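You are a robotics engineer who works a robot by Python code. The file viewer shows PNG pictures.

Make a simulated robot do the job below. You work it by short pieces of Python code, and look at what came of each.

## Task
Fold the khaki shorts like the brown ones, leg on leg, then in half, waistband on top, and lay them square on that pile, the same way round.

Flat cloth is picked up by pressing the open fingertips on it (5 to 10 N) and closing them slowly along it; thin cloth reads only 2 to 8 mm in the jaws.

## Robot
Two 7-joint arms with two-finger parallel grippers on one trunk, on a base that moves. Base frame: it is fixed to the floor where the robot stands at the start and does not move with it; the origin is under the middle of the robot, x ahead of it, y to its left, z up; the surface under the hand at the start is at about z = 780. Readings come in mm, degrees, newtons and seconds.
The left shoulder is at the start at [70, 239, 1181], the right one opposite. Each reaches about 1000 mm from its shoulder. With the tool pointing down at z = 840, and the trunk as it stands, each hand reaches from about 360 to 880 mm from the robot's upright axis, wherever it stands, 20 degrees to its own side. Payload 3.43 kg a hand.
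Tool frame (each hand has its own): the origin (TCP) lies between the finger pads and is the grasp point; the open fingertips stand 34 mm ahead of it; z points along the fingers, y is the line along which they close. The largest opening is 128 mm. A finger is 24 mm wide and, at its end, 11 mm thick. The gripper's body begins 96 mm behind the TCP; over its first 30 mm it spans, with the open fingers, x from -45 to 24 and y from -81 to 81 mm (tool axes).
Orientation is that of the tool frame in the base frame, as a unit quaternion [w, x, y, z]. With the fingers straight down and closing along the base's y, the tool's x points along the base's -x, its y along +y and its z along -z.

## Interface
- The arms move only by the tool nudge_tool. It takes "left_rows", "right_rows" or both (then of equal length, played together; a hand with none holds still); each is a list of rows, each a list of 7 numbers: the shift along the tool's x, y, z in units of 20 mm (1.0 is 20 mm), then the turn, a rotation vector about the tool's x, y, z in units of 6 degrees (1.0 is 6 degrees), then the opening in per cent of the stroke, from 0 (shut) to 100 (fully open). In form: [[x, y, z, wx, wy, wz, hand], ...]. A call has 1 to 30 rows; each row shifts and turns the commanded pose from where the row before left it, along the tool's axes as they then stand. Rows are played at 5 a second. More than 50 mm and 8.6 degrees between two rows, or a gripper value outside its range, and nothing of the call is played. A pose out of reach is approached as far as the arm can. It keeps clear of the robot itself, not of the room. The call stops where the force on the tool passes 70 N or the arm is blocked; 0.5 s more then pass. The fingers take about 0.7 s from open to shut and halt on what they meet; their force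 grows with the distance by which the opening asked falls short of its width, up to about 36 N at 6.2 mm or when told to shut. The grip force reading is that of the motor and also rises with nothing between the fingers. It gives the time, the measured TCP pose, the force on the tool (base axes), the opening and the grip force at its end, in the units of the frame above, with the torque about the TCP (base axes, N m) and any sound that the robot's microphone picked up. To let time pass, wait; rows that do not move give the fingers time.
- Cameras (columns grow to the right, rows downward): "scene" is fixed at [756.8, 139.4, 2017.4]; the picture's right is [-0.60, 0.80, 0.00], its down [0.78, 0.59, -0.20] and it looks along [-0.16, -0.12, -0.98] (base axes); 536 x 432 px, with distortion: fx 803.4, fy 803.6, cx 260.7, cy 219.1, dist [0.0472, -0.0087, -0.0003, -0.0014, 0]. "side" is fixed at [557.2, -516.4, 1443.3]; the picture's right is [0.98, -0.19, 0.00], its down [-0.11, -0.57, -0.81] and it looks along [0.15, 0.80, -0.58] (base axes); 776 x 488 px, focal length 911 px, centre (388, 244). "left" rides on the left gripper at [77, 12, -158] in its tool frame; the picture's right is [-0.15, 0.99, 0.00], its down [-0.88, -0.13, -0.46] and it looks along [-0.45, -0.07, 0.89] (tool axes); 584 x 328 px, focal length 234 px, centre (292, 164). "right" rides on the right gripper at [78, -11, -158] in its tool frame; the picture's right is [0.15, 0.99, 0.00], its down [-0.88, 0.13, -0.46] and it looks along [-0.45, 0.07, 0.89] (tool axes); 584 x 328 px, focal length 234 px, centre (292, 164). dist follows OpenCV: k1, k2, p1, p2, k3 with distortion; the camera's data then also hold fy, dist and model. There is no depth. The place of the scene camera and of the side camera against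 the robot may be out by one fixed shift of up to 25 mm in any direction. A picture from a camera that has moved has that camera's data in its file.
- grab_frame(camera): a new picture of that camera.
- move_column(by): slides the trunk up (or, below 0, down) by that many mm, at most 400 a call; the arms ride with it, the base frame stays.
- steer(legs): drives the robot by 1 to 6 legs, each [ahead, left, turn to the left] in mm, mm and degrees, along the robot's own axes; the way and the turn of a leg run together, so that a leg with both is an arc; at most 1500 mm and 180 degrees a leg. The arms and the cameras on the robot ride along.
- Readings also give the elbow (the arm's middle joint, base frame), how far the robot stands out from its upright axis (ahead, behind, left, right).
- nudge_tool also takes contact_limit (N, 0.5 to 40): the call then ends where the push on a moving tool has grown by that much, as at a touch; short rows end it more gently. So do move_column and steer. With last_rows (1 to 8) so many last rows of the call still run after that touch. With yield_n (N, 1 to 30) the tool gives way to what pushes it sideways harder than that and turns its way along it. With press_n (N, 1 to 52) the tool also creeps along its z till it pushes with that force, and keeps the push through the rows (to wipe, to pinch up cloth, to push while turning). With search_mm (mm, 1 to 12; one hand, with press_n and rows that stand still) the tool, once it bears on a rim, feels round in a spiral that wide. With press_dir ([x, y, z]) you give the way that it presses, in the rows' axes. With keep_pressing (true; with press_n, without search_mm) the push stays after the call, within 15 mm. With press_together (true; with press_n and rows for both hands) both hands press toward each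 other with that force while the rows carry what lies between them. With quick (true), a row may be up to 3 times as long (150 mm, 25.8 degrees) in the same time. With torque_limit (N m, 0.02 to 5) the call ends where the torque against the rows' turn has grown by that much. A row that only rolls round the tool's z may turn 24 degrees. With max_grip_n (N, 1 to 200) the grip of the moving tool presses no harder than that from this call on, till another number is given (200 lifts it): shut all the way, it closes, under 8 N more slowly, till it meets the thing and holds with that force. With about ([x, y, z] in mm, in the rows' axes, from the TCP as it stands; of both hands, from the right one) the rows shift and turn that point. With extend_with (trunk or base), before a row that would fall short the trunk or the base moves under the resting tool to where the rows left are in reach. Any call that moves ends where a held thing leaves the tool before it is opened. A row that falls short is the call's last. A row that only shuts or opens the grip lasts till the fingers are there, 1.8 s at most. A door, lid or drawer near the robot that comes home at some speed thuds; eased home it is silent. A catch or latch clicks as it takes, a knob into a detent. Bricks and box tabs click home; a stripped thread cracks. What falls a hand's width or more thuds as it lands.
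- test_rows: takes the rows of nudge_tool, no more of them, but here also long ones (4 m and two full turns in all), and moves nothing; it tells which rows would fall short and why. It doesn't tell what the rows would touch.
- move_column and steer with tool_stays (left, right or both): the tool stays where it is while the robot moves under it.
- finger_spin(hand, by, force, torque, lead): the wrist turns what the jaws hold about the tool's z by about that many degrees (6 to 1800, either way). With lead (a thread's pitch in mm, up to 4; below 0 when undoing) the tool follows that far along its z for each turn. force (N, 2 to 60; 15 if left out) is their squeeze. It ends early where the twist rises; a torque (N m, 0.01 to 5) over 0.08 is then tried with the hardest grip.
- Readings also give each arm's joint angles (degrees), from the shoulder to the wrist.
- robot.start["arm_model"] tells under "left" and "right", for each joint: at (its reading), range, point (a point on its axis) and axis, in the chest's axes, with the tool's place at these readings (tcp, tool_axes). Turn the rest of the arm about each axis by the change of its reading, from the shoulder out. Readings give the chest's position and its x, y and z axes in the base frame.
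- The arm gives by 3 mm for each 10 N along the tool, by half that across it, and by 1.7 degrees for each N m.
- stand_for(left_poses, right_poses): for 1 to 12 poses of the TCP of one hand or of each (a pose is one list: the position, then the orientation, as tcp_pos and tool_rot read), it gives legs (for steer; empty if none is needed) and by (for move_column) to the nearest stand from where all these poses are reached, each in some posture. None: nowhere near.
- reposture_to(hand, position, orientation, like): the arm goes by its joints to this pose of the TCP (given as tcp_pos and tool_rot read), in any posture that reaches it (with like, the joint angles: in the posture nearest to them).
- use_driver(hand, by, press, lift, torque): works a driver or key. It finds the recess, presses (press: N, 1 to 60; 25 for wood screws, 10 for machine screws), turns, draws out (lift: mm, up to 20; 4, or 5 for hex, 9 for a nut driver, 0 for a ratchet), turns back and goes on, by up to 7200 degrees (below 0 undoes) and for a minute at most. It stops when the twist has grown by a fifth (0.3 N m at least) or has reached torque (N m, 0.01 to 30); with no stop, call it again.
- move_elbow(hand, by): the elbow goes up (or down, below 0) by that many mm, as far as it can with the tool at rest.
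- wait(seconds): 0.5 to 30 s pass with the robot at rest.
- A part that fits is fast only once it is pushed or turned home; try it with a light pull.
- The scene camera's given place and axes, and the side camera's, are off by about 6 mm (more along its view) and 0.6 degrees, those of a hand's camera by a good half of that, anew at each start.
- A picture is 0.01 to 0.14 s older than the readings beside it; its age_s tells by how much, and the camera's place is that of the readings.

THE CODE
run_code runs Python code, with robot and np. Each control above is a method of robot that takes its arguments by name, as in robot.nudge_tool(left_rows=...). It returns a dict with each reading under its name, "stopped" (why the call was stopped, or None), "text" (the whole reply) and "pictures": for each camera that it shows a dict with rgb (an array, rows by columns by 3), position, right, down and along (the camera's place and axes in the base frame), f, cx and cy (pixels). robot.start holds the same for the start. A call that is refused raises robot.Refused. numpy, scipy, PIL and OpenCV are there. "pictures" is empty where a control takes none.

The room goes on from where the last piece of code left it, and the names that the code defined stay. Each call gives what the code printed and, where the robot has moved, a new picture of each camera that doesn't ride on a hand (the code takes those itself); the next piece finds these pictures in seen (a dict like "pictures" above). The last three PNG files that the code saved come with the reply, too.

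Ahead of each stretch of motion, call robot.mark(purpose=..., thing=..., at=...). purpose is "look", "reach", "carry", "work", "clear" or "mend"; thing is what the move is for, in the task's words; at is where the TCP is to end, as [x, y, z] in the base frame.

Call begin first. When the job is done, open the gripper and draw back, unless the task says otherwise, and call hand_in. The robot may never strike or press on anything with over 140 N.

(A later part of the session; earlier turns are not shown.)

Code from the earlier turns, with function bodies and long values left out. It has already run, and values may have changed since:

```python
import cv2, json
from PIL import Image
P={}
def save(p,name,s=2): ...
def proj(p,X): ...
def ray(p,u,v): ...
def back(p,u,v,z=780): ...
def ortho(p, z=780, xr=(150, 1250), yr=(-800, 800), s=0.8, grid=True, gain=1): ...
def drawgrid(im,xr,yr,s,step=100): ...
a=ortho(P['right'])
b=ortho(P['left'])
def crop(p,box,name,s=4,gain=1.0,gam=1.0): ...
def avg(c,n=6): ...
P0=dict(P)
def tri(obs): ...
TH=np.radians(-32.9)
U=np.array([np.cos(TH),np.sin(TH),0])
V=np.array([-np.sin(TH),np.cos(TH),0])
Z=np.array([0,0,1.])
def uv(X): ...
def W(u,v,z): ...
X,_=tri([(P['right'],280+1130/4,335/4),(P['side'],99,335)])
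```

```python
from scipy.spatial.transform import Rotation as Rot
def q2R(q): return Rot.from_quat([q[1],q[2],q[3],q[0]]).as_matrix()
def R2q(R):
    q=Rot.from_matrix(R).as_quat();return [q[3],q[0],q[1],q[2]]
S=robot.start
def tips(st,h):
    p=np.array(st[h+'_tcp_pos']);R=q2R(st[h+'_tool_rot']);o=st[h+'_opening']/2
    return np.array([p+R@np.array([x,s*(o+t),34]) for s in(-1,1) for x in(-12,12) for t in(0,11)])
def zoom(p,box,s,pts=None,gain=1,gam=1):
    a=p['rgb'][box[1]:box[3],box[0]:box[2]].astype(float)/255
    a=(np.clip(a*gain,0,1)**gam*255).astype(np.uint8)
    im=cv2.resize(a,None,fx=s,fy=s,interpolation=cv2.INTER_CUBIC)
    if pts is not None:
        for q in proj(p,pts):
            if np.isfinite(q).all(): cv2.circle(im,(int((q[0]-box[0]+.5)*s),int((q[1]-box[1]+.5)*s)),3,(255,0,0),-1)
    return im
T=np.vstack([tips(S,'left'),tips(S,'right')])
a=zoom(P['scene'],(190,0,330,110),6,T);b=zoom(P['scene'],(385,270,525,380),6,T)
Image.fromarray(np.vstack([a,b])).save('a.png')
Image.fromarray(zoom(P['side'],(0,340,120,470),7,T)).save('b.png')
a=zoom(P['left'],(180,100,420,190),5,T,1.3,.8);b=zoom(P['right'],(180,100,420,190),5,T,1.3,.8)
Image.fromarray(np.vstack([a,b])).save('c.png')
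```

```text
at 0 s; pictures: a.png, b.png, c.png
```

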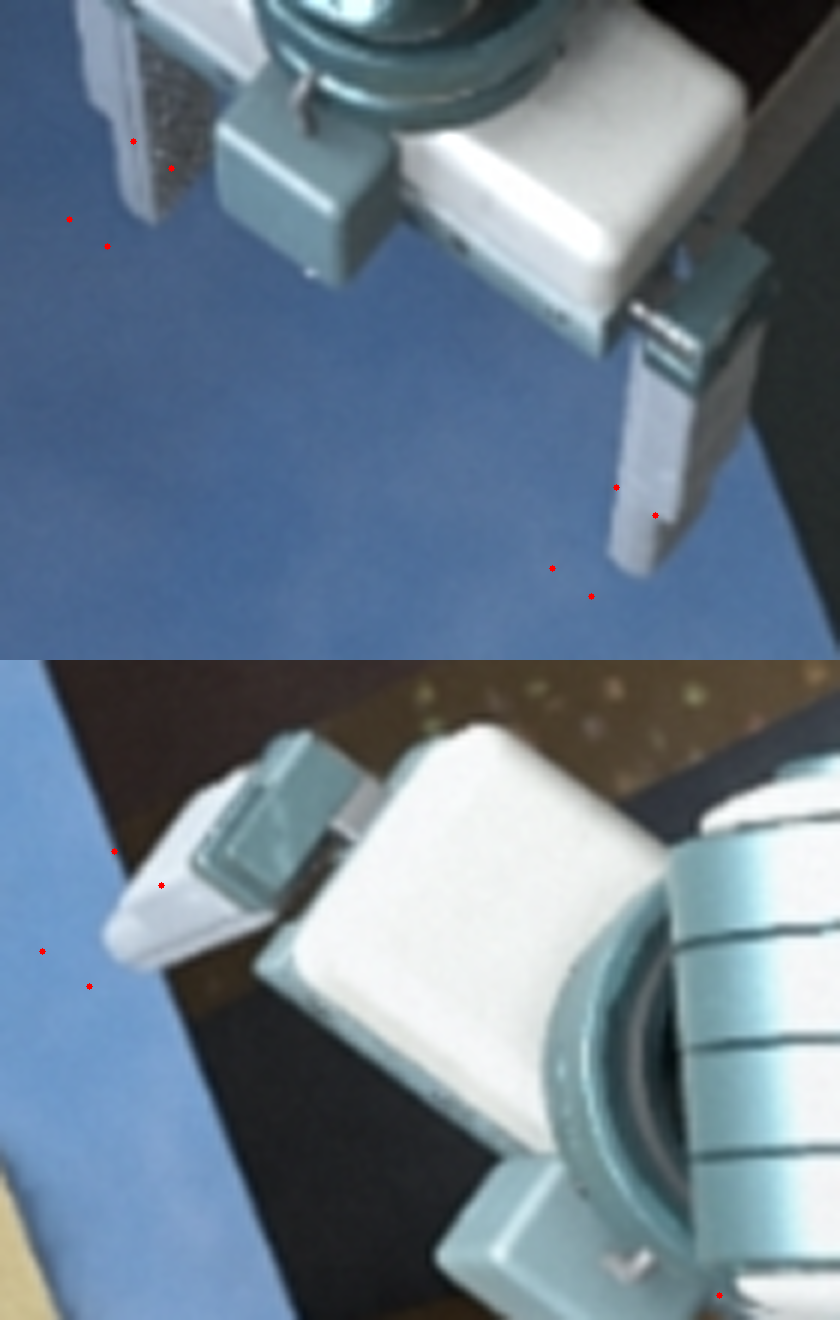

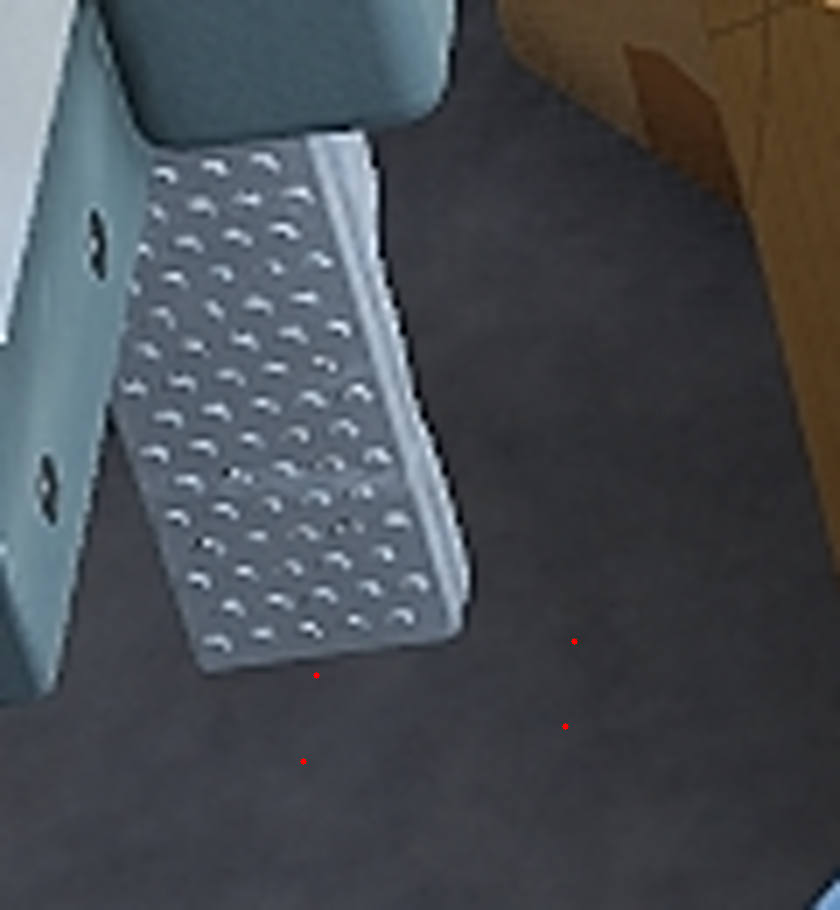

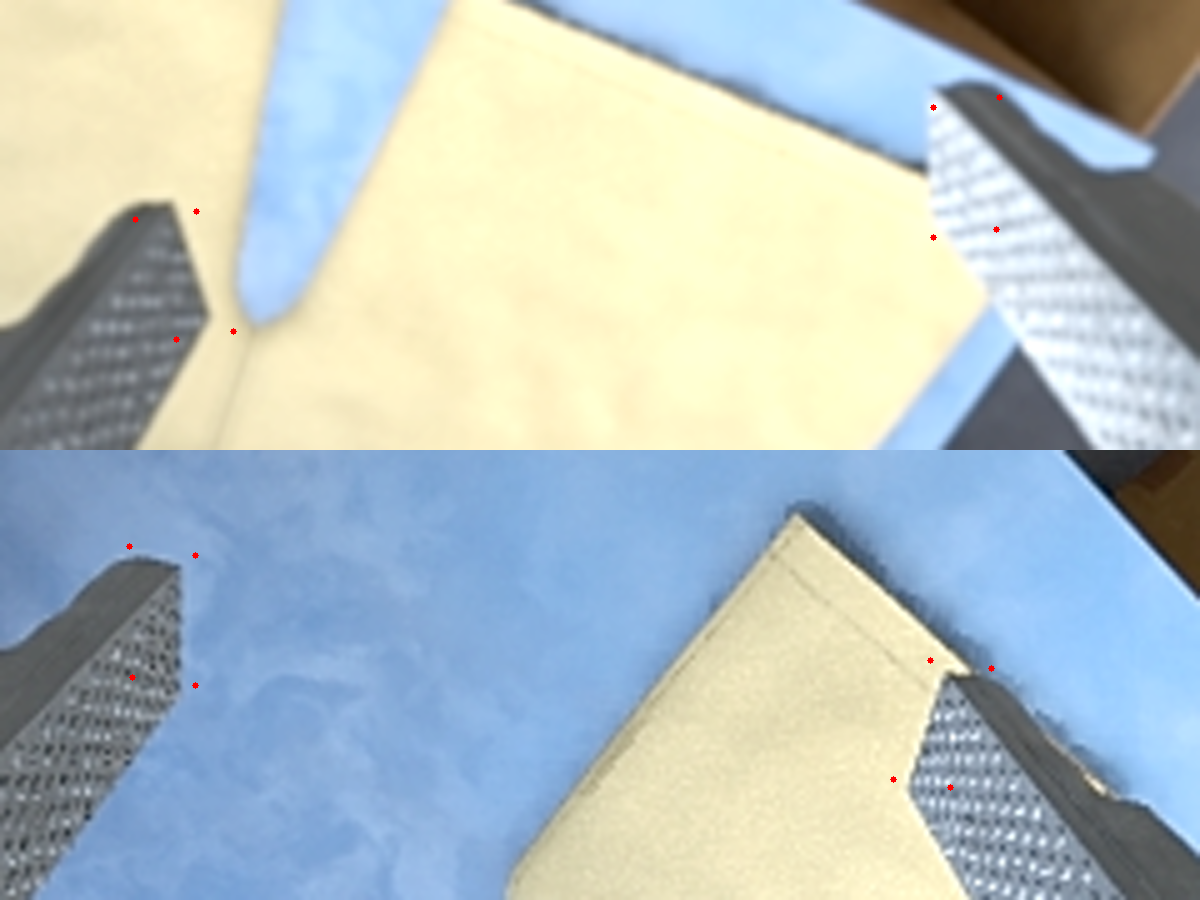

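```python
from scipy.optimize import least_squares
def zz(box,s,x,y): return (box[0]+x/s-.5,box[1]+y/s-.5)
def h2(x,y): return (x/2-.5,y/2-.5)
feat={
'RHo':{'scene':h2(591,281),'left':h2(173,41),'right':zz((180,100),5,797,512-450)},
'RHi':{'scene':h2(727,613),'left':h2(480,164),'side':(268,358)},
'LHi':{'scene':h2(765,698),'left':h2(545,193),'side':(298,319),'right':zz((280,0),4,712,878)},
'crotch':{'scene':h2(516,744),'left':zz((180,100),5,252,326),'side':(452,381)},
'wseam':{'scene':zz((10,280),6,612,905),'left':h2(421,467),'side':(687,438)},
'LHo':{'side':(385,184),'right':zz((280,0),4,985,1122)},
'notchR':{'scene':h2(381,399),'right':h2(563,388),'left':h2(203,243)},
}
tab={'corner':{'side':(363,174),'left':zz((180,100),5,1158,150),'right':zz((280,0),4,1073,1085)}}
# fingertips: hand, side(+-y), x sign
fobs=[('left','left',-1,1,zz((180,100),5,173,203)),('left','left',-1,-1,zz((180,100),5,210,316)),('left','left',1,1,zz((180,100),5,934,90)),('left','left',1,-1,zz((180,100),5,928,215)),
('right','right',-1,1,zz((180,100),5,181,567-450)),('right','right',-1,-1,zz((180,100),5,182,692-450)),('right','right',1,1,zz((180,100),5,945,675-450)),('right','right',1,-1,zz((180,100),5,908,790-450)),
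('side','right',1,1,zz((0,340),7,203,672)),('side','right',1,-1,zz((0,340),7,452,638)),
('scene','right',-1,-1,zz((190,0),6,158,224)),('scene','right',1,-1,zz((190,0),6,608,556)),('scene','left',-1,-1,zz((385,270),6,143,972-660))]
cams=['scene','side','left','right']
def corr(p,c6):
    q=dict(p);B=np.stack([p['right'],p['down'],p['along']],1)
    u_,_,vt=np.linalg.svd(B);B=u_@vt
    q['position']=np.asarray(p['position'])+B@c6[:3]
    B2=B@Rot.from_rotvec(np.radians(c6[3:])).as_matrix()
    q['right'],q['down'],q['along']=B2.T;return q
names=list(feat)
def unpack(x):
    sh=x[:3];C={}
    for i,c in enumerate(cams):
        p=dict(P0[c])
        if i<2:p['position']=p['position']+sh
        C[c]=corr(p,x[3+6*i:9+6*i])
    return C,x[27:30],x[30],x[31:33],x[33:].reshape(-1,2)
def res(x):
    C,fg,zc,tc,pts=unpack(x);r=[]
    r+=list(x[:3]/14)
    for i in range(4):
        k=1 if i<2 else .55
        r+=list(x[3+6*i:6+6*i]/(4.5*k))+list(x[6+6*i:9+6*i]/(.45*k))
    r+=list(fg/np.array([1,2,2]));r.append((zc-785)/5)
    for n,pt in zip(names,pts):
        for c,o in feat[n].items(): r+=list((proj(C[c],[pt[0],pt[1],zc])-o)/(1.2 if n in('notchR','LHo') else .7))
    for c,o in tab['corner'].items(): r+=list((proj(C[c],[tc[0],tc[1],zc-5])-o)/.7)
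    for c,h,sy,sx,o in fobs:
        X=np.array(S[h+'_tcp_pos'])+q2R(S[h+'_tool_rot'])@np.array([sx*(12+fg[0]),sy*(64+fg[1]),34+fg[2]])
        r+=list((proj(C[c],X)-o)/(.8 if c in('left','right') else 1.3))
    return np.array(r)
x0=np.zeros(33+2*len(names));x0[30]=785;x0[31:33]=(730,550)
for i,n in enumerate(names):
    c=list(feat[n])[0];x0[33+2*i:35+2*i]=back(P0[c],*feat[n][c],785)[:2]
sol=least_squares(res,x0);x=sol.x
print('cost',sol.cost,len(sol.fun));print(x[:3].round(1));print(x[3:27].reshape(4,6).round(2));print(x[27:33].round(1))
print(np.round(sol.fun[31:],1))
CAL=x.copy()
def cal(p,c):
    i=cams.index(c);p=dict(p)
    if i<2:p['position']=np.asarray(p['position'])+CAL[:3]
    return corr(p,CAL[3+6*i:9+6*i])
for n,pt in zip(names,x[33:].reshape(-1,2)): print(n,pt.round(1),uv(np.array([*pt,0])))
print('corner',uv(np.array([*x[31:33],0])))
```

```text
cost 24.25056614942494 105
[10.6 -4.3 -5.1]
[[-1.1  -0.17 -1.98  0.21  0.05 -0.64]
 [ 0.19  1.83  1.74 -0.08 -0.15  0.28]
 [ 2.42  1.7   0.76 -0.45 -0.07  0.42]
 [-0.44 -0.69  1.98  0.23  0.13 -0.34]]
[-6.000e-01  1.300e+00 -1.500e+00  7.845e+02  7.329e+02  5.412e+02]
[-0.2 -0.2  0.7 -0.2 -0.4 -0.1  2.  -0.8 -0.2  0.8  0.9  0.8 -1.3 -0.1
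 -0.8  0.2 -0.3 -1.   1.3 -0.2 -0.7  0.1  0.4  0.1 -0.5 -0.   0.5  1.1
 -1.5 -0.6 -0.   0.3  1.1  0.4  1.1 -1.8 -0.  -0.4  0.3  0.7 -0.1 -0.1
 -0.8 -0.2  0.3  0.9 -0.7  0.1 -0.  -0.2  0.2  0.2 -0.7 -0.3  1.1 -0.2
  0.5 -0.4 -0.  -0.4 -0.4  0.7 -0.5  0.5  0.  -0.  -0.  -0.1  0.2 -0.1
  0.6  0.  -1.   0.1]
RHo [429.5 -53.7] [389.8 188.2   0. ]
RHi [574.6 189.8] [379.3 471.5   0. ]
LHi [611.5 248. ] [378.7 540.4   0. ]
crotch [753.3 120.7] [566.9 510.6   0. ]
wseam [951.7   3.8] [797.  520.1   0. ]
LHo [758.4 499.7] [365.4 831.5   0. ]
notchR [ 606.8 -125.9] [577.9 223.9   0. ]
corner [321.4 852.5   0. ]
at 0 s; pictures: none, as the robot has not moved
```

```python
def tortho(p,z=785,ur=(280,1080),vr=(-350,900),s=1.0,grid=True,gain=1,step=100):
    H=int((ur[1]-ur[0])*s);Wd=int((vr[1]-vr[0])*s)
    us=ur[1]-(np.arange(H)+.5)/s; vs=vr[1]-(np.arange(Wd)+.5)/s
    A,B=np.meshgrid(us,vs,indexing='ij')
    X=A[...,None]*U+B[...,None]*V+z*Z
    m=np.nan_to_num(proj(p,X),nan=-1000).astype(np.float32)
    im=cv2.remap(p['rgb'],m[...,0],m[...,1],cv2.INTER_CUBIC)
    if gain!=1: im=np.clip(im.astype(float)*gain,0,255).astype(np.uint8)
    return drawgrid(im,ur,vr,s,step) if grid else im
C0={c:cal(P0[c],c) for c in cams}
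def mosaic(ps,z=785,ur=(280,1080),vr=(-350,900),s=1.0,step=100):
    out=None
    for p in ps:
        im=tortho(p,z,ur,vr,s,False)
        if out is None: out=im
        else:
            m=cv2.dilate((out.sum(2)==0).astype(np.uint8),np.ones((5,5)))>0;out[m]=im[m]
    return drawgrid(out,ur,vr,s,step)
Image.fromarray(mosaic([C0['scene'],C0['side'],C0['left']],ur=(300,920),vr=(150,900),s=1.8,step=50)).save('a.png')
print('pile top corner',tri([(C0['scene'],*zz((0,0),6,875,285)),(C0['right'],*zz((0,0),5,800,546))]))
print('pile low corner',tri([(C0['scene'],*zz((0,0),6,882,340)),(C0['right'],*zz((0,0),5,845,550))]))
print('leg join',tri([(C0['scene'],*zz((0,0),6,806,187)),(C0['right'],*zz((0,0),5,695,512))]))
Image.fromarray(tortho(C0['right'],z=810,ur=(500,1050),vr=(-350,100),s=2,step=50,gain=1.8)).save('b.png')
Image.fromarray(tortho(C0['scene'],z=810,ur=(500,1050),vr=(-350,100),s=2,step=50,gain=1.8)).save('c.png')
for nm,pts in dict(wall=[(0,528),(440,652)],b1=[(0,592),(400,705)],b2=[(0,655),(360,755)],b3=[(0,700),(320,790)],b4=[(0,790),(270,868)],b5=[(0,830),(255,885)]).items():
    for a,b in pts:
        o=zz((0,120),5,a,b);d=ray(C0['left'],*o);c=C0['left']['position']
        print(nm,uv(back(C0['left'],*o,780)),'z at u=1010',(c+d*(1010-c@U)/(d@U))[2].round())
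for a,b in [(0,1100),(200,1190),(0,1210),(110,1262)]:
    o=zz((0,0),5,a,b);d=ray(C0['right'],*o);c=C0['right']['position']
    print('R',uv(back(C0['right'],*o,780)),'z at u=1010',(c+d*(1010-c@U)/(d@U))[2].round())
```

```text
pile top corner (array([ 460.4, -331.5,  812. ]), array([0.7, 0.7]))
pile low corner (array([ 466.2, -328. ,  791.3]), array([0.7, 0.7]))
leg join (array([ 452.4, -359.2,  818.6]), array([0.6, 0.6]))
wall [1010.1  -14.   780. ] z at u=1010 780.0
wall [1014.1  211.   780. ] z at u=1010 783.0
b1 [1064.7  -19.5  780. ] z at u=1010 814.0
b1 [1072.2  190.8  780. ] z at u=1010 819.0
b2 [1122.2  -25.3  780. ] z at u=1010 846.0
b2 [1130.9  169.3  780. ] z at u=1010 850.0
b3 [1165.8  -29.7  780. ] z at u=1010 867.0
b3 [1177.2  146.5  780. ] z at u=1010 872.0
b4 [1259.9  -39.2  780. ] z at u=1010 906.0
b4 [1276.9  116.   780. ] z at u=1010 912.0
b5 [1305.   -43.7  780. ] z at u=1010 922.0
b5 [1301.1  106.4  780. ] z at u=1010 920.0
R [1027.  -180.2  780. ] z at u=1010 790.0
R [1025.2 -101.4  780. ] z at u=1010 789.0
R [1097.8 -165.   780. ] z at u=1010 827.0
R [1100.4 -119.2  780. ] z at u=1010 828.0
at 0 s; pictures: a.png, b.png, c.png
```

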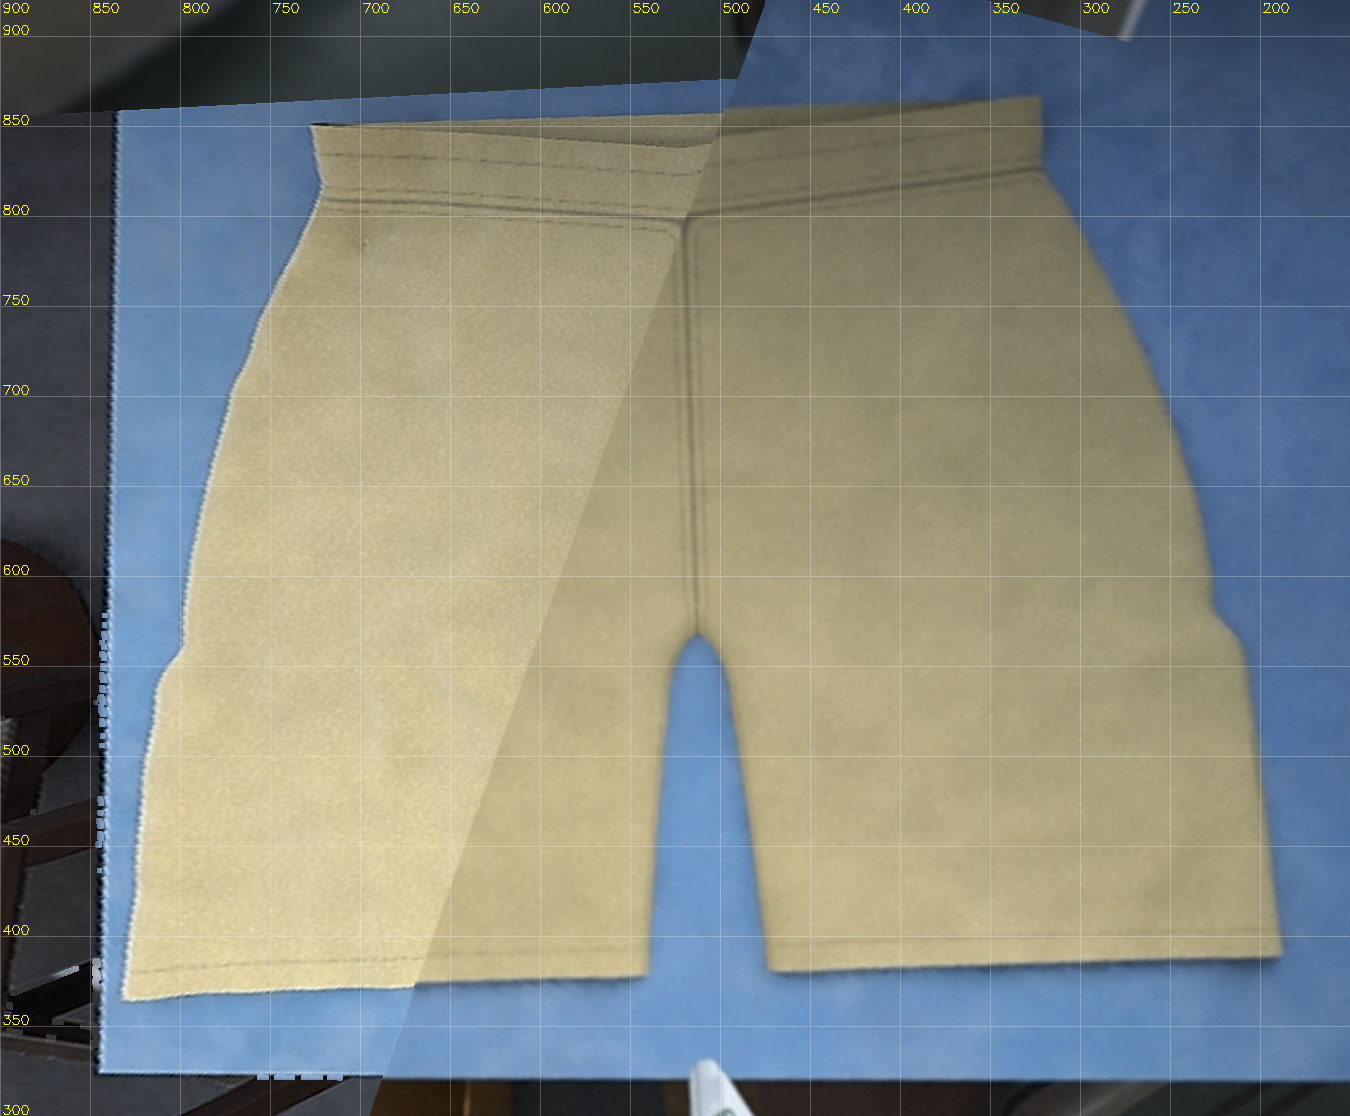

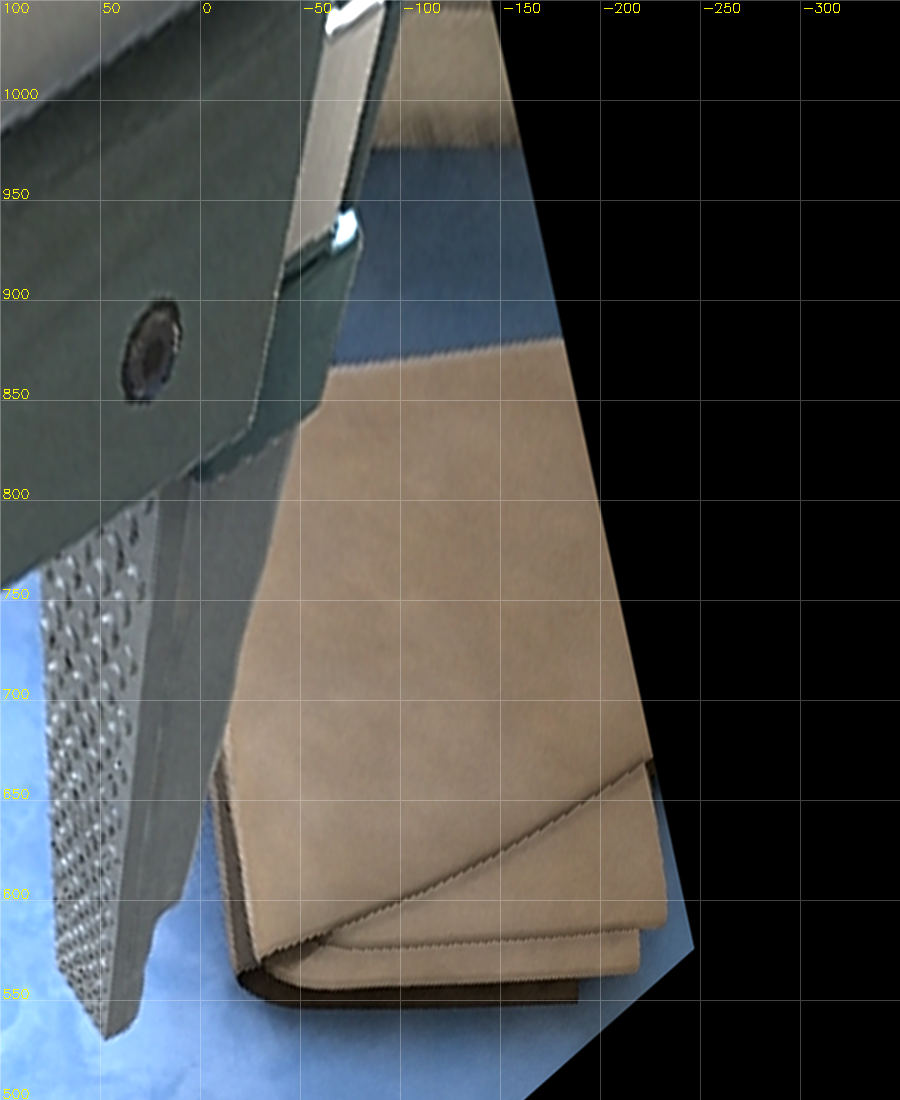

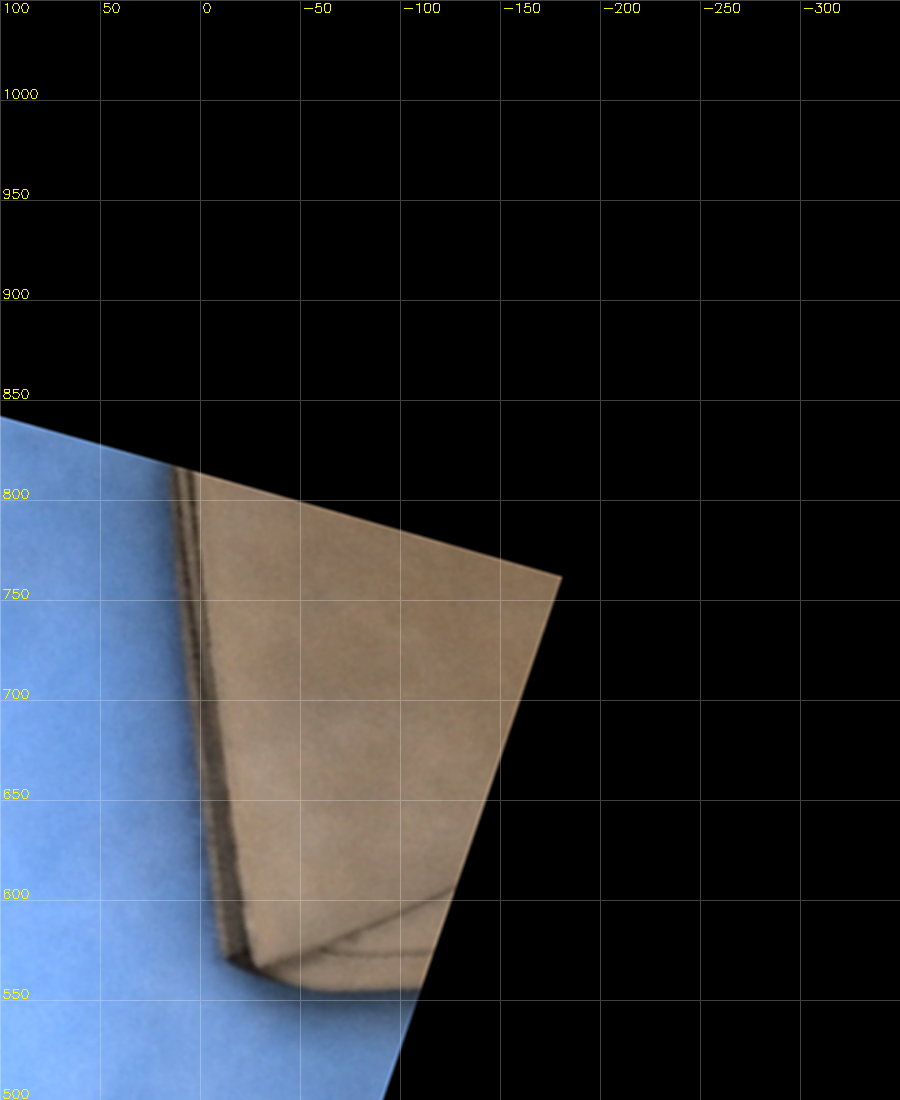

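```python
def Rz(a): return Rot.from_euler('z',a,degrees=True).as_matrix()
def Rax(ax,a): return Rot.from_rotvec(np.asarray(ax,float)/np.linalg.norm(ax)*np.radians(a)).as_matrix()
RD=np.diag([-1.,1,-1])
THD=-32.9
def down(yaw_table): return Rz(THD+yaw_table)@RD     # yaw in table axes: 0 -> closes along v, camera on robot's side
def mkrows(p0,R0,poses):
    rows=[];p=np.array(p0,float);R=np.array(R0)
    for q,Q,o in poses:
        d=R.T@(np.asarray(q)-p)/20;w=np.degrees(Rot.from_matrix(R.T@Q).as_rotvec())/6
        rows.append([*map(float,d),*map(float,w),float(np.clip(o/128*100,0,100))]);p=np.asarray(q,float);R=Q
    return rows
ST=robot.start
def cur(h,st=None):
    st=st or ST
    return np.array(st[h+'_tcp_pos']),q2R(st[h+'_tool_rot'])
def emul(poses,stand):
    # stand=(u,v,psi): poses as they'd be for the robot where it is now
    b=ST['robot x, y, heading'];c=W(stand[0],stand[1],0);M=Rz(b[2]-(THD+stand[2]))
    return [(M@(p-c)+np.array([b[0],b[1],0]),M@R,o) for p,R,o in poses]
def test(L=None,Rr=None,stand=None):
    kw={}
    if L is not None: kw['left_rows']=mkrows(*cur('left'),emul(L,stand) if stand else L)
    if Rr is not None: kw['right_rows']=mkrows(*cur('right'),emul(Rr,stand) if stand else Rr)
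    return robot.test_rows(**kw)
AX=2.1
ES=Rz(AX)@U;ET=Rz(AX)@V;O=W(568,514.5,0)
def SH(s,t,z): return O+s*ES+t*ET+z*Z
for n,(a,b) in dict(RHo=(389.5,188),LHo=(364.5,831.5),RW=(867,321),LW=(851,727),RS=(826,321),LS=(810,722),RHi=(380.5,472),LHi=(378,540),cr=(568,513),ws=(797,520)).items():
    d=W(a,b,0)-O;print(n,round(d@ES,1),round(d@ET,1))
r=test(L=[(SH(-172,275,900),down(AX),45),(SH(-172,275,815),down(AX),45)],Rr=[(SH(271,165,900),down(AX),45),(SH(271,165,815),down(AX),45)],stand=(0,340,55))
print(r)
print(robot.stand_for(left_poses=[[*SH(-172,275,815),*R2q(down(AX))]],right_poses=[[*SH(271,165,815),*R2q(down(AX))]]))
```

```text
RHo -190.3 -319.7
LHo -191.7 324.2
RW 291.7 -204.3
LW 290.6 202.0
RS 250.7 -202.8
LS 249.4 198.5
RHi -188.9 -35.6
LHi -188.9 32.4
cr -0.1 -1.5
ws 229.0 -2.9
{'stopped': None, 'text': 'every row is in reach', 'every row is in reach': '', 'pictures': {}}
{'stopped': None, 'text': 'legs: [[375.0, 150.0, 0.0], [0.0, 0.0, 15.0]]\nby: 0.0', 'legs': [[375.0, 150.0, 0.0], [0.0, 0.0, 15.0]], 'by': 0.0, 'pictures': {}}
at 0 s; pictures: scene, side
```

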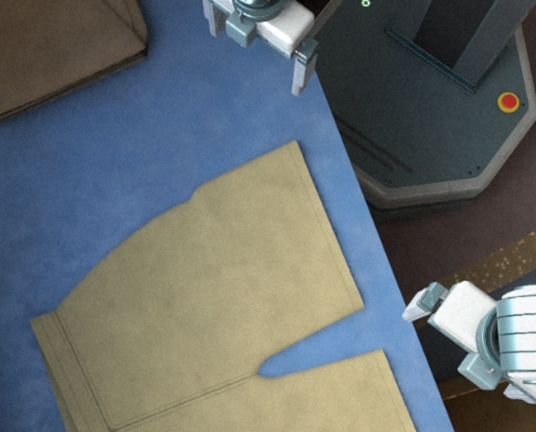

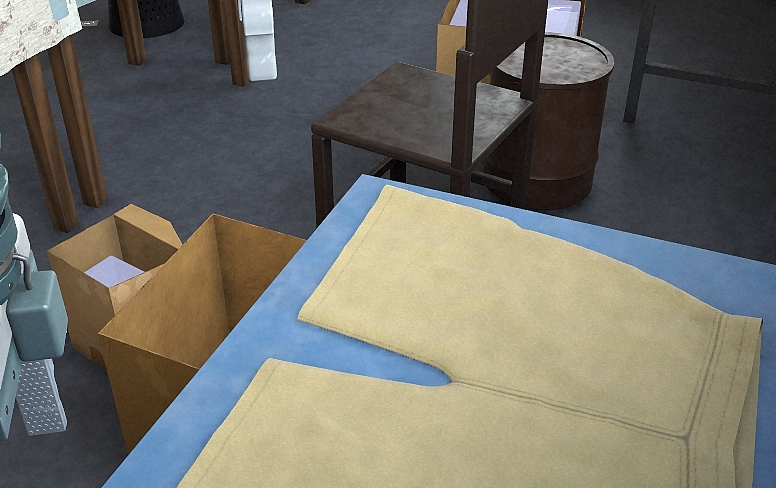

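```python
import time
ZT=782.
def arcpose(s,r,al,tilt,k=.9,zend=10,o=0,yaw=0):
    a=np.radians(al)
    tip=SH(s,r*np.cos(a),ZT+k*r*np.sin(a)+zend*al/180)
    R=Rax(ES,tilt)@down(AX+yaw)
    return (tip-34*R[:,2],R,o)
print(arcpose(0,100,180,30)[1][:,2]@V)
def path(al0,al1,T,n=6):
    als=np.linspace(al0,al1,n)
    tl=lambda a:T*np.clip((a-60)/120,0,1)
    return [arcpose(-172,267,a,tl(a)) for a in als],[arcpose(271,146,a,tl(a)) for a in als]
def pre(L): return [(L[0][0]+np.array([0,0,60]),L[0][1],0)]+L
t0=time.time()
for st in [(0,340,55),(0,340,45),(0,300,55),(0,250,55),(0,250,60),(100,250,45),(100,200,45),(150,200,45),(200,200,35)]:
    L,Rr=path(0,180,30,10)
    r=test(pre(L),pre(Rr),st);print(st,r['text'][:600]);print()
print(time.time()-t0)
```

```text
0.4996641968893281
(0, 340, 55) left hand would fall short: row 7, 8, 9, 10, 11 (row 7: the arm would meet the robot's body; short by 19.0 mm and 1.0 degrees; no clear posture reaches the last pose from here; it does with the base -318.0 mm ahead and -318.0 to the left and the trunk moved by 150.0; with extend_with the robot looks for a place from which the rows are in reach)

(0, 340, 45) left hand would fall short: row 8, 9, 10, 11 (row 8: the arm would meet the robot's body; short by 54.0 mm and 2.0 degrees; no clear posture reaches the last pose from here; it does with the base -212.0 mm ahead and -212.0 to the left and the trunk moved by 150.0; with extend_with the robot looks for a place from which the rows are in reach)

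(0, 300, 55) left hand would fall short: row 8, 9, 10, 11 (row 8: joint 2 at its end (1 is at the shoulder); short by 82.0 mm and 4.0 degrees; no clear posture reaches the last pose from here; it does with the base -212.0 mm ahead and -212.0 to the left and the trunk moved by 150.0; with extend_with the robot looks for a place from which the rows are in reach)

(0, 250, 55) left hand would fall short: row 8, 9, 10, 11 (row 8: the arm would meet the robot's body; short by 43.0 mm and 2.0 degrees; no clear posture reaches the last pose from here; it does with the base -212.0 mm ahead and -212.0 to the left and the trunk moved by 150.0; with extend_with the robot looks for a place from which the rows are in reach)
right hand would fall short: row 1, 2, 3 (row 1: the arm is stretched; short by 13.0 mm and 1.0 degrees; another posture of the arm reaches the last pose; with extend_with the robot looks for a place from which the rows are in reach)

(0, 250, 60) left hand would fall short: row 8, 9, 10, 11 (row 8: the arm would meet the robot's body; short by 77.0 mm and 4.0 degrees; no clear posture reaches the last pose from here; it does with the base -212.0 mm ahead and -212.0 to the left and the trunk moved by 150.0; with extend_with the robot looks for a place from which the rows are in reach)

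(100, 250, 45) left hand would fall short: row 9, 10, 11 (row 9: the arm would meet the robot's body; short by 54.0 mm and 2.0 degrees; no clear posture reaches the last pose from here; it does with the base -141.0 mm ahead and -141.0 to the left and the trunk moved by 150.0; with extend_with the robot looks for a place from which the rows are in reach)

(100, 200, 45) left hand would fall short: row 9, 10, 11 (row 9: the arm would meet the robot's body; short by 10.0 mm and 1.0 degrees; no clear posture reaches the last pose from here; it does with the base -71.0 mm ahead and -71.0 to the left and the trunk moved by 150.0; it does with the tool turned by [-22.0, 20.0, 0.0] degrees about the base axes; with extend_with the robot looks for a place from which the rows are in reach)
right hand would fall short: row 1, 2, 3 (row 1: the arm is stretched; short by 16.0 mm and 1.0 degrees; another posture of the arm reaches the last pose; with extend_with the robot

(150, 200, 45) left hand would fall short: row 9, 10, 11 (row 9: the arm would meet the robot's body; short by 20.0 mm and 1.0 degrees; the last pose is in reach with the trunk moved by -550.0 mm; with extend_with the robot looks for a place from which the rows are in reach)

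(200, 200, 35) left hand would fall short: row 6, 7, 8, 9, 10, 11 (row 6: joint 4 at its end (1 is at the shoulder); short by 9.0 mm and 1.0 degrees; the last pose is in reach with the trunk moved by -550.0 mm; with extend_with the robot looks for a place from which the rows are in reach)
right hand would fall short: row 2 (row 2: the arm is stretched; short by 26.0 mm and 0.0 degrees; another posture of the arm reaches the last pose; with extend_with the robot looks for a place from which the rows are in reach)

4.861603021621704
at 0 s; pictures: scene, side
```

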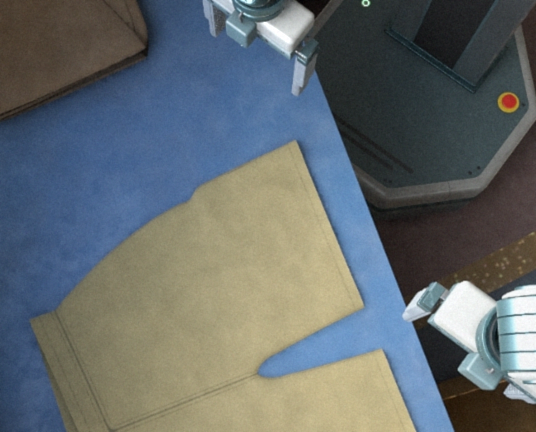

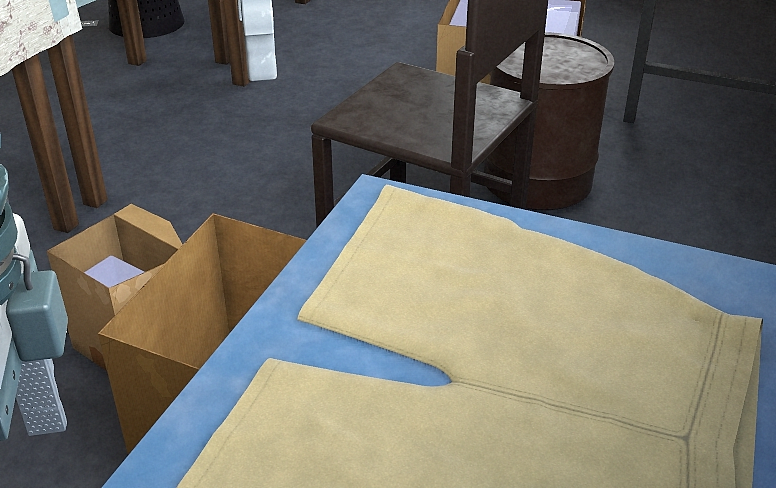

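```python
import re
def short(t): 
    return ' | '.join(l[:5]+' '+l.split('short:')[1].split(';')[0].strip()[:90]+';'+l.split(';')[1][:28] if 'short:' in l else l for l in t.split('\n'))
for T in (0,15):
  for st in [(0,300,45),(0,280,50),(0,330,40),(0,360,35),(60,280,40),(60,240,45),(100,250,35),(100,220,42),(140,220,33),(140,180,40)]:
    L,Rr=path(0,180,T,10)
    r=test(pre(L),pre(Rr),st);print(T,st,short(r['text']))
```

```text
0 (0, 300, 45) left  row 9, 10, 11 (row 9: joint 2 at its end (1 is at the shoulder); short by 29.0 mm and 0.0 de | right row 1, 2, 3, 4 (row 1: the arm is stretched; short by 19.0 mm and 2.0 de
0 (0, 280, 50) left  row 9, 10, 11 (row 9: the arm would meet the robot's body; short by 48.0 mm and 0.0 de | right row 1, 2, 3 (row 1: the arm is stretched; short by 12.0 mm and 1.0 de
0 (0, 330, 40) left  row 9, 10, 11 (row 9: joint 2 at its end (1 is at the shoulder); short by 22.0 mm and 0.0 de | right row 1, 2, 3, 4 (row 1: the arm is stretched; short by 22.0 mm and 2.0 de
0 (0, 360, 35) left  row 9, 10, 11 (row 9: joint 2 at its end (1 is at the shoulder); short by 12.0 mm and 0.0 de | right row 1, 2, 3, 4 (row 1: the arm is stretched; short by 24.0 mm and 2.0 de
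0 (60, 280, 40) left  row 11 (row 11: joint 2 at its end (1 is at the shoulder); short by 83.0 mm and 0.0 de | right row 1, 2, 3 (row 1: the arm is stretched; short by 8.0 mm and 1.0 deg
0 (60, 240, 45) left  row 11 (row 11: the arm would meet the robot's body; short by 27.0 mm and 0.0 de | right row 1, 2, 3 (row 1: the arm is stretched; short by 15.0 mm and 1.0 de
0 (100, 250, 35) right row 1, 2, 3, 4 (row 1: the arm is stretched; short by 22.0 mm and 2.0 de
0 (100, 220, 42) right row 1, 2, 3 (row 1: joint 4 at its end (1 is at the shoulder); short by 15.0 mm and 1.0 de
0 (140, 220, 33) right row 1, 2, 3, 4 (row 1: the arm is stretched; short by 27.0 mm and 2.0 de
0 (140, 180, 40) right row 1, 2, 3, 4 (row 1: the arm is stretched; short by 28.0 mm and 2.0 de
15 (0, 300, 45) left  row 9, 10, 11 (row 9: joint 2 at its end (1 is at the shoulder); short by 77.0 mm and 2.0 de | right row 1, 2, 3, 4 (row 1: the arm is stretched; short by 19.0 mm and 2.0 de
15 (0, 280, 50) left  row 8, 9, 10, 11 (row 8: the arm would meet the robot's body; short by 4.0 mm and 0.0 deg | right row 1, 2, 3 (row 1: the arm is stretched; short by 12.0 mm and 1.0 de
15 (0, 330, 40) left  row 9, 10, 11 (row 9: the arm would meet the robot's body; short by 73.0 mm and 2.0 de | right row 1, 2, 3, 4 (row 1: the arm is stretched; short by 22.0 mm and 2.0 de
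15 (0, 360, 35) left  row 9, 10, 11 (row 9: joint 2 at its end (1 is at the shoulder); short by 66.0 mm and 2.0 de | right row 1, 2, 3, 4 (row 1: the arm is stretched; short by 24.0 mm and 2.0 de
15 (60, 280, 40) left  row 9, 10, 11 (row 9: the arm would meet the robot's body; short by 14.0 mm and 0.0 de | right row 1, 2, 3 (row 1: the arm is stretched; short by 8.0 mm and 1.0 deg
15 (60, 240, 45) left  row 10, 11 (row 10: joint 2 at its end (1 is at the shoulder); short by 77.0 mm and 2.0 de | right row 1, 2, 3 (row 1: the arm is stretched; short by 15.0 mm and 1.0 de
15 (100, 250, 35) left  row 11 (row 11: the arm would meet the robot's body; short by 86.0 mm and 2.0 de | right row 1, 2, 3, 4 (row 1: the arm is stretched; short by 22.0 mm and 2.0 de
15 (100, 220, 42) left  row 10, 11 (row 10: the arm would meet the robot's body; short by 16.0 mm and 1.0 de | right row 1, 2, 3 (row 1: joint 4 at its end (1 is at the shoulder); short by 15.0 mm and 1.0 de
15 (140, 220, 33) left  row 10, 11 (row 10: the arm would meet the robot's body; short by 31.0 mm and 1.0 de | right row 1, 2, 3, 4 (row 1: the arm is stretched; short by 27.0 mm and 2.0 de
15 (140, 180, 40) left  row 11 (row 11: the arm would meet the robot's body; short by 68.0 mm and 2.0 de | right row 1, 2, 3, 4 (row 1: the arm is stretched; short by 28.0 mm and 2.0 de
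at 0 s; pictures: scene, side
```

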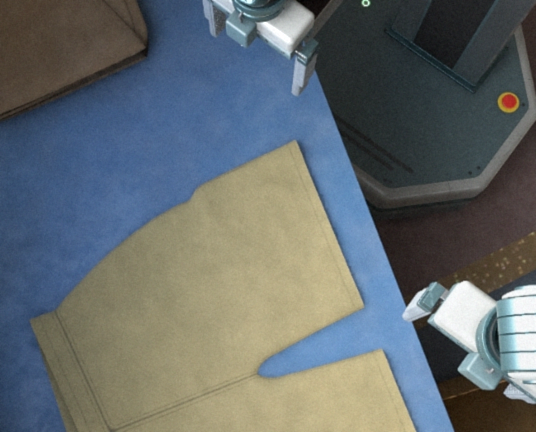

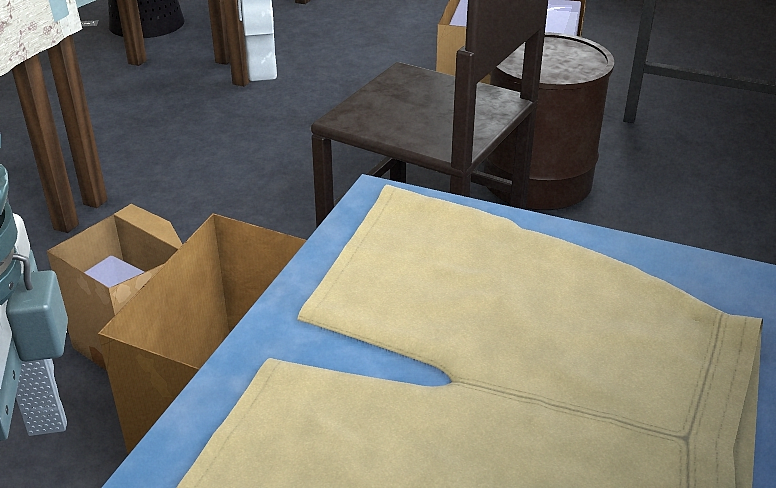

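```python
for st in [(0,0,45),(0,50,45),(0,80,45),(0,50,38),(50,50,38),(50,100,38),(50,50,45),(80,100,35)]:
    L,Rr=path(90,180,30,5)
    r=test(pre(L),pre(Rr),st);print(st,short(r['text']))
    out=[]
    for yl,yr in [(90,90),(-90,90),(-90,-90),(90,-90)]:
        r=test(pre([(SH(50,-25,815),down(AX+yl),50)]),pre([(SH(50,-255,815),down(AX+yr),50)]),st);out.append(short(r['text'])[:110])
    print('    mid',out)
for a,b in [(312,128),(398,63),(533,100),(462,172)]: print('chair seat',uv(back(C0['side'],a,b,450)))
```

```text
(0, 0, 45) right row 1, 2, 3, 4 (row 1: the arm is stretched; short by 109.0 mm and 9.0 d
    mid ['left  row 1, 2 (row 1: the arm is stretched; short by 26.0 mm and 2.0 de', 'left  row 1, 2 (row 1: joint 7 at its end (1 is at the shoulder); short by 303.0 mm and 83.0 ', 'left  row 1, 2 (row 1: joint 7 at its end (1 is at the shoulder); short by 303.0 mm and 83.0  | right row 1, 2', 'left  row 1, 2 (row 1: the arm is stretched; short by 26.0 mm and 2.0 de | right row 1, 2 (row 1: joint 6, 7 a']
(0, 50, 45) right row 1, 2, 3 (row 1: the arm is stretched; short by 73.0 mm and 6.0 de
    mid ['left  row 2 (row 2: joint 2 at its end (1 is at the shoulder); short by 60.0 mm and 0.0 de', 'left  row 1, 2 (row 1: joint 7 at its end (1 is at the shoulder); short by 300.0 mm and 79.0 ', 'left  row 1, 2 (row 1: joint 7 at its end (1 is at the shoulder); short by 300.0 mm and 79.0  | right row 1, 2', 'left  row 2 (row 2: joint 2 at its end (1 is at the shoulder); short by 60.0 mm and 0.0 de | right row 1, 2 (r']
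(0, 80, 45) left  row 6 (row 6: the arm would meet the robot's body; short by 9.0 mm and 1.0 deg | right row 1, 2, 3 (row 1: the arm is stretched; short by 52.0 mm and 4.0 de
    mid ['left  row 2 (row 2: joint 2 at its end (1 is at the shoulder); short by 9.0 mm and 0.0 deg', 'left  row 1, 2 (row 1: joint 7 at its end (1 is at the shoulder); short by 298.0 mm and 77.0 ', 'left  row 1, 2 (row 1: joint 7 at its end (1 is at the shoulder); short by 298.0 mm and 77.0  | right row 1, 2', 'left  row 2 (row 2: joint 2 at its end (1 is at the shoulder); short by 9.0 mm and 0.0 deg | right row 1, 2 (r']
(0, 50, 38) right row 1, 2, 3, 4 (row 1: the arm is stretched; short by 104.0 mm and 8.0 d
    mid ['every row is in reach', 'left  row 1, 2 (row 1: joint 7 at its end (1 is at the shoulder); short by 260.0 mm and 75.0 ', 'left  row 1, 2 (row 1: joint 7 at its end (1 is at the shoulder); short by 260.0 mm and 75.0  | right row 1 (r', 'right row 1 (row 1: joint 6, 7 at its end (1 is at the shoulder); short by 4.0 mm and 3.0 deg']
(50, 50, 38) right row 1, 2, 3 (row 1: the arm is stretched; short by 65.0 mm and 5.0 de
    mid ['every row is in reach', 'left  row 1, 2 (row 1: joint 7 at its end (1 is at the shoulder); short by 234.0 mm and 74.0 ', 'left  row 1, 2 (row 1: joint 7 at its end (1 is at the shoulder); short by 234.0 mm and 74.0  | right row 1, 2', 'right row 1, 2 (row 1: joint 6, 7 at its end (1 is at the shoulder); short by 28.0 mm and 17.0 d']
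(50, 100, 38) right row 1, 2, 3 (row 1: the arm is stretched; short by 29.0 mm and 2.0 de
    mid ['every row is in reach', 'left  row 1, 2 (row 1: joint 7 at its end (1 is at the shoulder); short by 234.0 mm and 70.0 ', 'left  row 1, 2 (row 1: joint 7 at its end (1 is at the shoulder); short by 234.0 mm and 70.0  | right row 1, 2', 'right row 1, 2 (row 1: joint 6, 7 at its end (1 is at the shoulder); short by 26.0 mm and 17.0 d']
(50, 50, 45) left  row 5, 6 (row 5: the arm would meet the other arm; short by 46.0 mm and 3.0 de | right row 1, 2, 3, 4, 5, 6 (row 1: the arm is stretched; short by 34.0 mm and 3.0 de
    mid ['every row is in reach', 'left  row 1, 2 (row 1: joint 7 at its end (1 is at the shoulder); short by 272.0 mm and 78.0 ', 'left  row 1, 2 (row 1: joint 7 at its end (1 is at the shoulder); short by 272.0 mm and 78.0  | right row 1, 2', 'right row 1, 2 (row 1: joint 6, 7 at its end (1 is at the shoulder); short by 37.0 mm and 23.0 d']
(80, 100, 35) right row 1, 2 (row 1: the arm is stretched; short by 19.0 mm and 1.0 de
    mid ['every row is in reach', 'left  row 1, 2 (row 1: joint 7 at its end (1 is at the shoulder); short by 206.0 mm and 68.0 ', 'left  row 1, 2 (row 1: joint 7 at its end (1 is at the shoulder); short by 206.0 mm and 68.0  | right row 1, 2', 'right row 1, 2 (row 1: joint 6, 7 at its end (1 is at the shoulder); short by 32.0 mm and 22.0 d']
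chair seat [ -82.  1484.3  450. ]
chair seat [ -28.  1874.4  450. ]
chair seat [ 344.4 1798.7  450. ]
chair seat [ 290.7 1427.3  450. ]
at 0 s; pictures: scene, side
```

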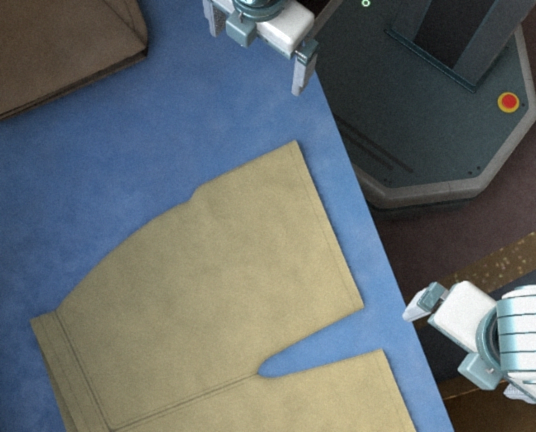

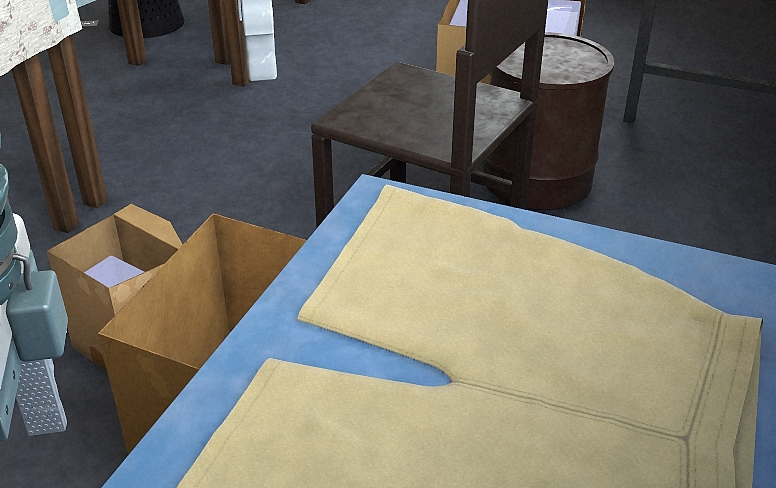

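```python
def arcpose(s,r,al,tilt,lean=0,k=.9,zend=10,o=0):
    a=np.radians(al)
    tip=SH(s,r*np.cos(a),ZT+k*r*np.sin(a)+zend*al/180)
    R=Rax(ES,tilt)@Rax(ET,-lean)@down(AX)
    return (tip-34*R[:,2],R,o)
print('lean dir',arcpose(0,100,0,0,20)[1][:,2]@U)
def path(al0,al1,T,n=6,lean=15):
    als=np.linspace(al0,al1,n)
    tl=lambda a:T*np.clip((a-45)/135,0,1)
    ln=lambda a:lean*np.clip(a/90,0,1)*np.clip((230-a)/100,0,1)
    return [arcpose(-172,267,a,tl(a)*1.0) for a in als],[arcpose(271,146,a,tl(a),ln(a)) for a in als]
for st in [(40,320,48),(40,300,50),(40,330,45),(20,330,52)]:
    L,Rr=path(0,105,35,8)
    r=test(pre(L),pre(Rr),st);print(st,short(r['text']))
for st in [(40,40,40),(40,80,40),(40,80,35),(40,120,35),(40,120,30),(40,150,28)]:
    L,Rr=path(100,180,35,6)
    r=test(L,Rr,st);print(st,short(r['text']))
    r=test(pre([(SH(50,-25,815),down(AX+90),50)]),pre([(SH(50,-255,815),down(AX+90),50)]),st);print('    mid',short(r['text']))
```

```text
lean dir 0.34179044046958623
(40, 320, 48) every row is in reach
(40, 300, 50) every row is in reach
(40, 330, 45) every row is in reach
(20, 330, 52) left  row 9 (row 9: the arm would meet the robot's body; short by 27.0 mm and 1.0 de
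(40, 40, 40) every row is in reach
    mid every row is in reach
(40, 80, 40) every row is in reach
    mid every row is in reach
(40, 80, 35) every row is in reach
    mid every row is in reach
(40, 120, 35) every row is in reach
    mid every row is in reach
(40, 120, 30) every row is in reach
    mid every row is in reach
(40, 150, 28) every row is in reach
    mid every row is in reach
at 0 s; pictures: scene, side
```

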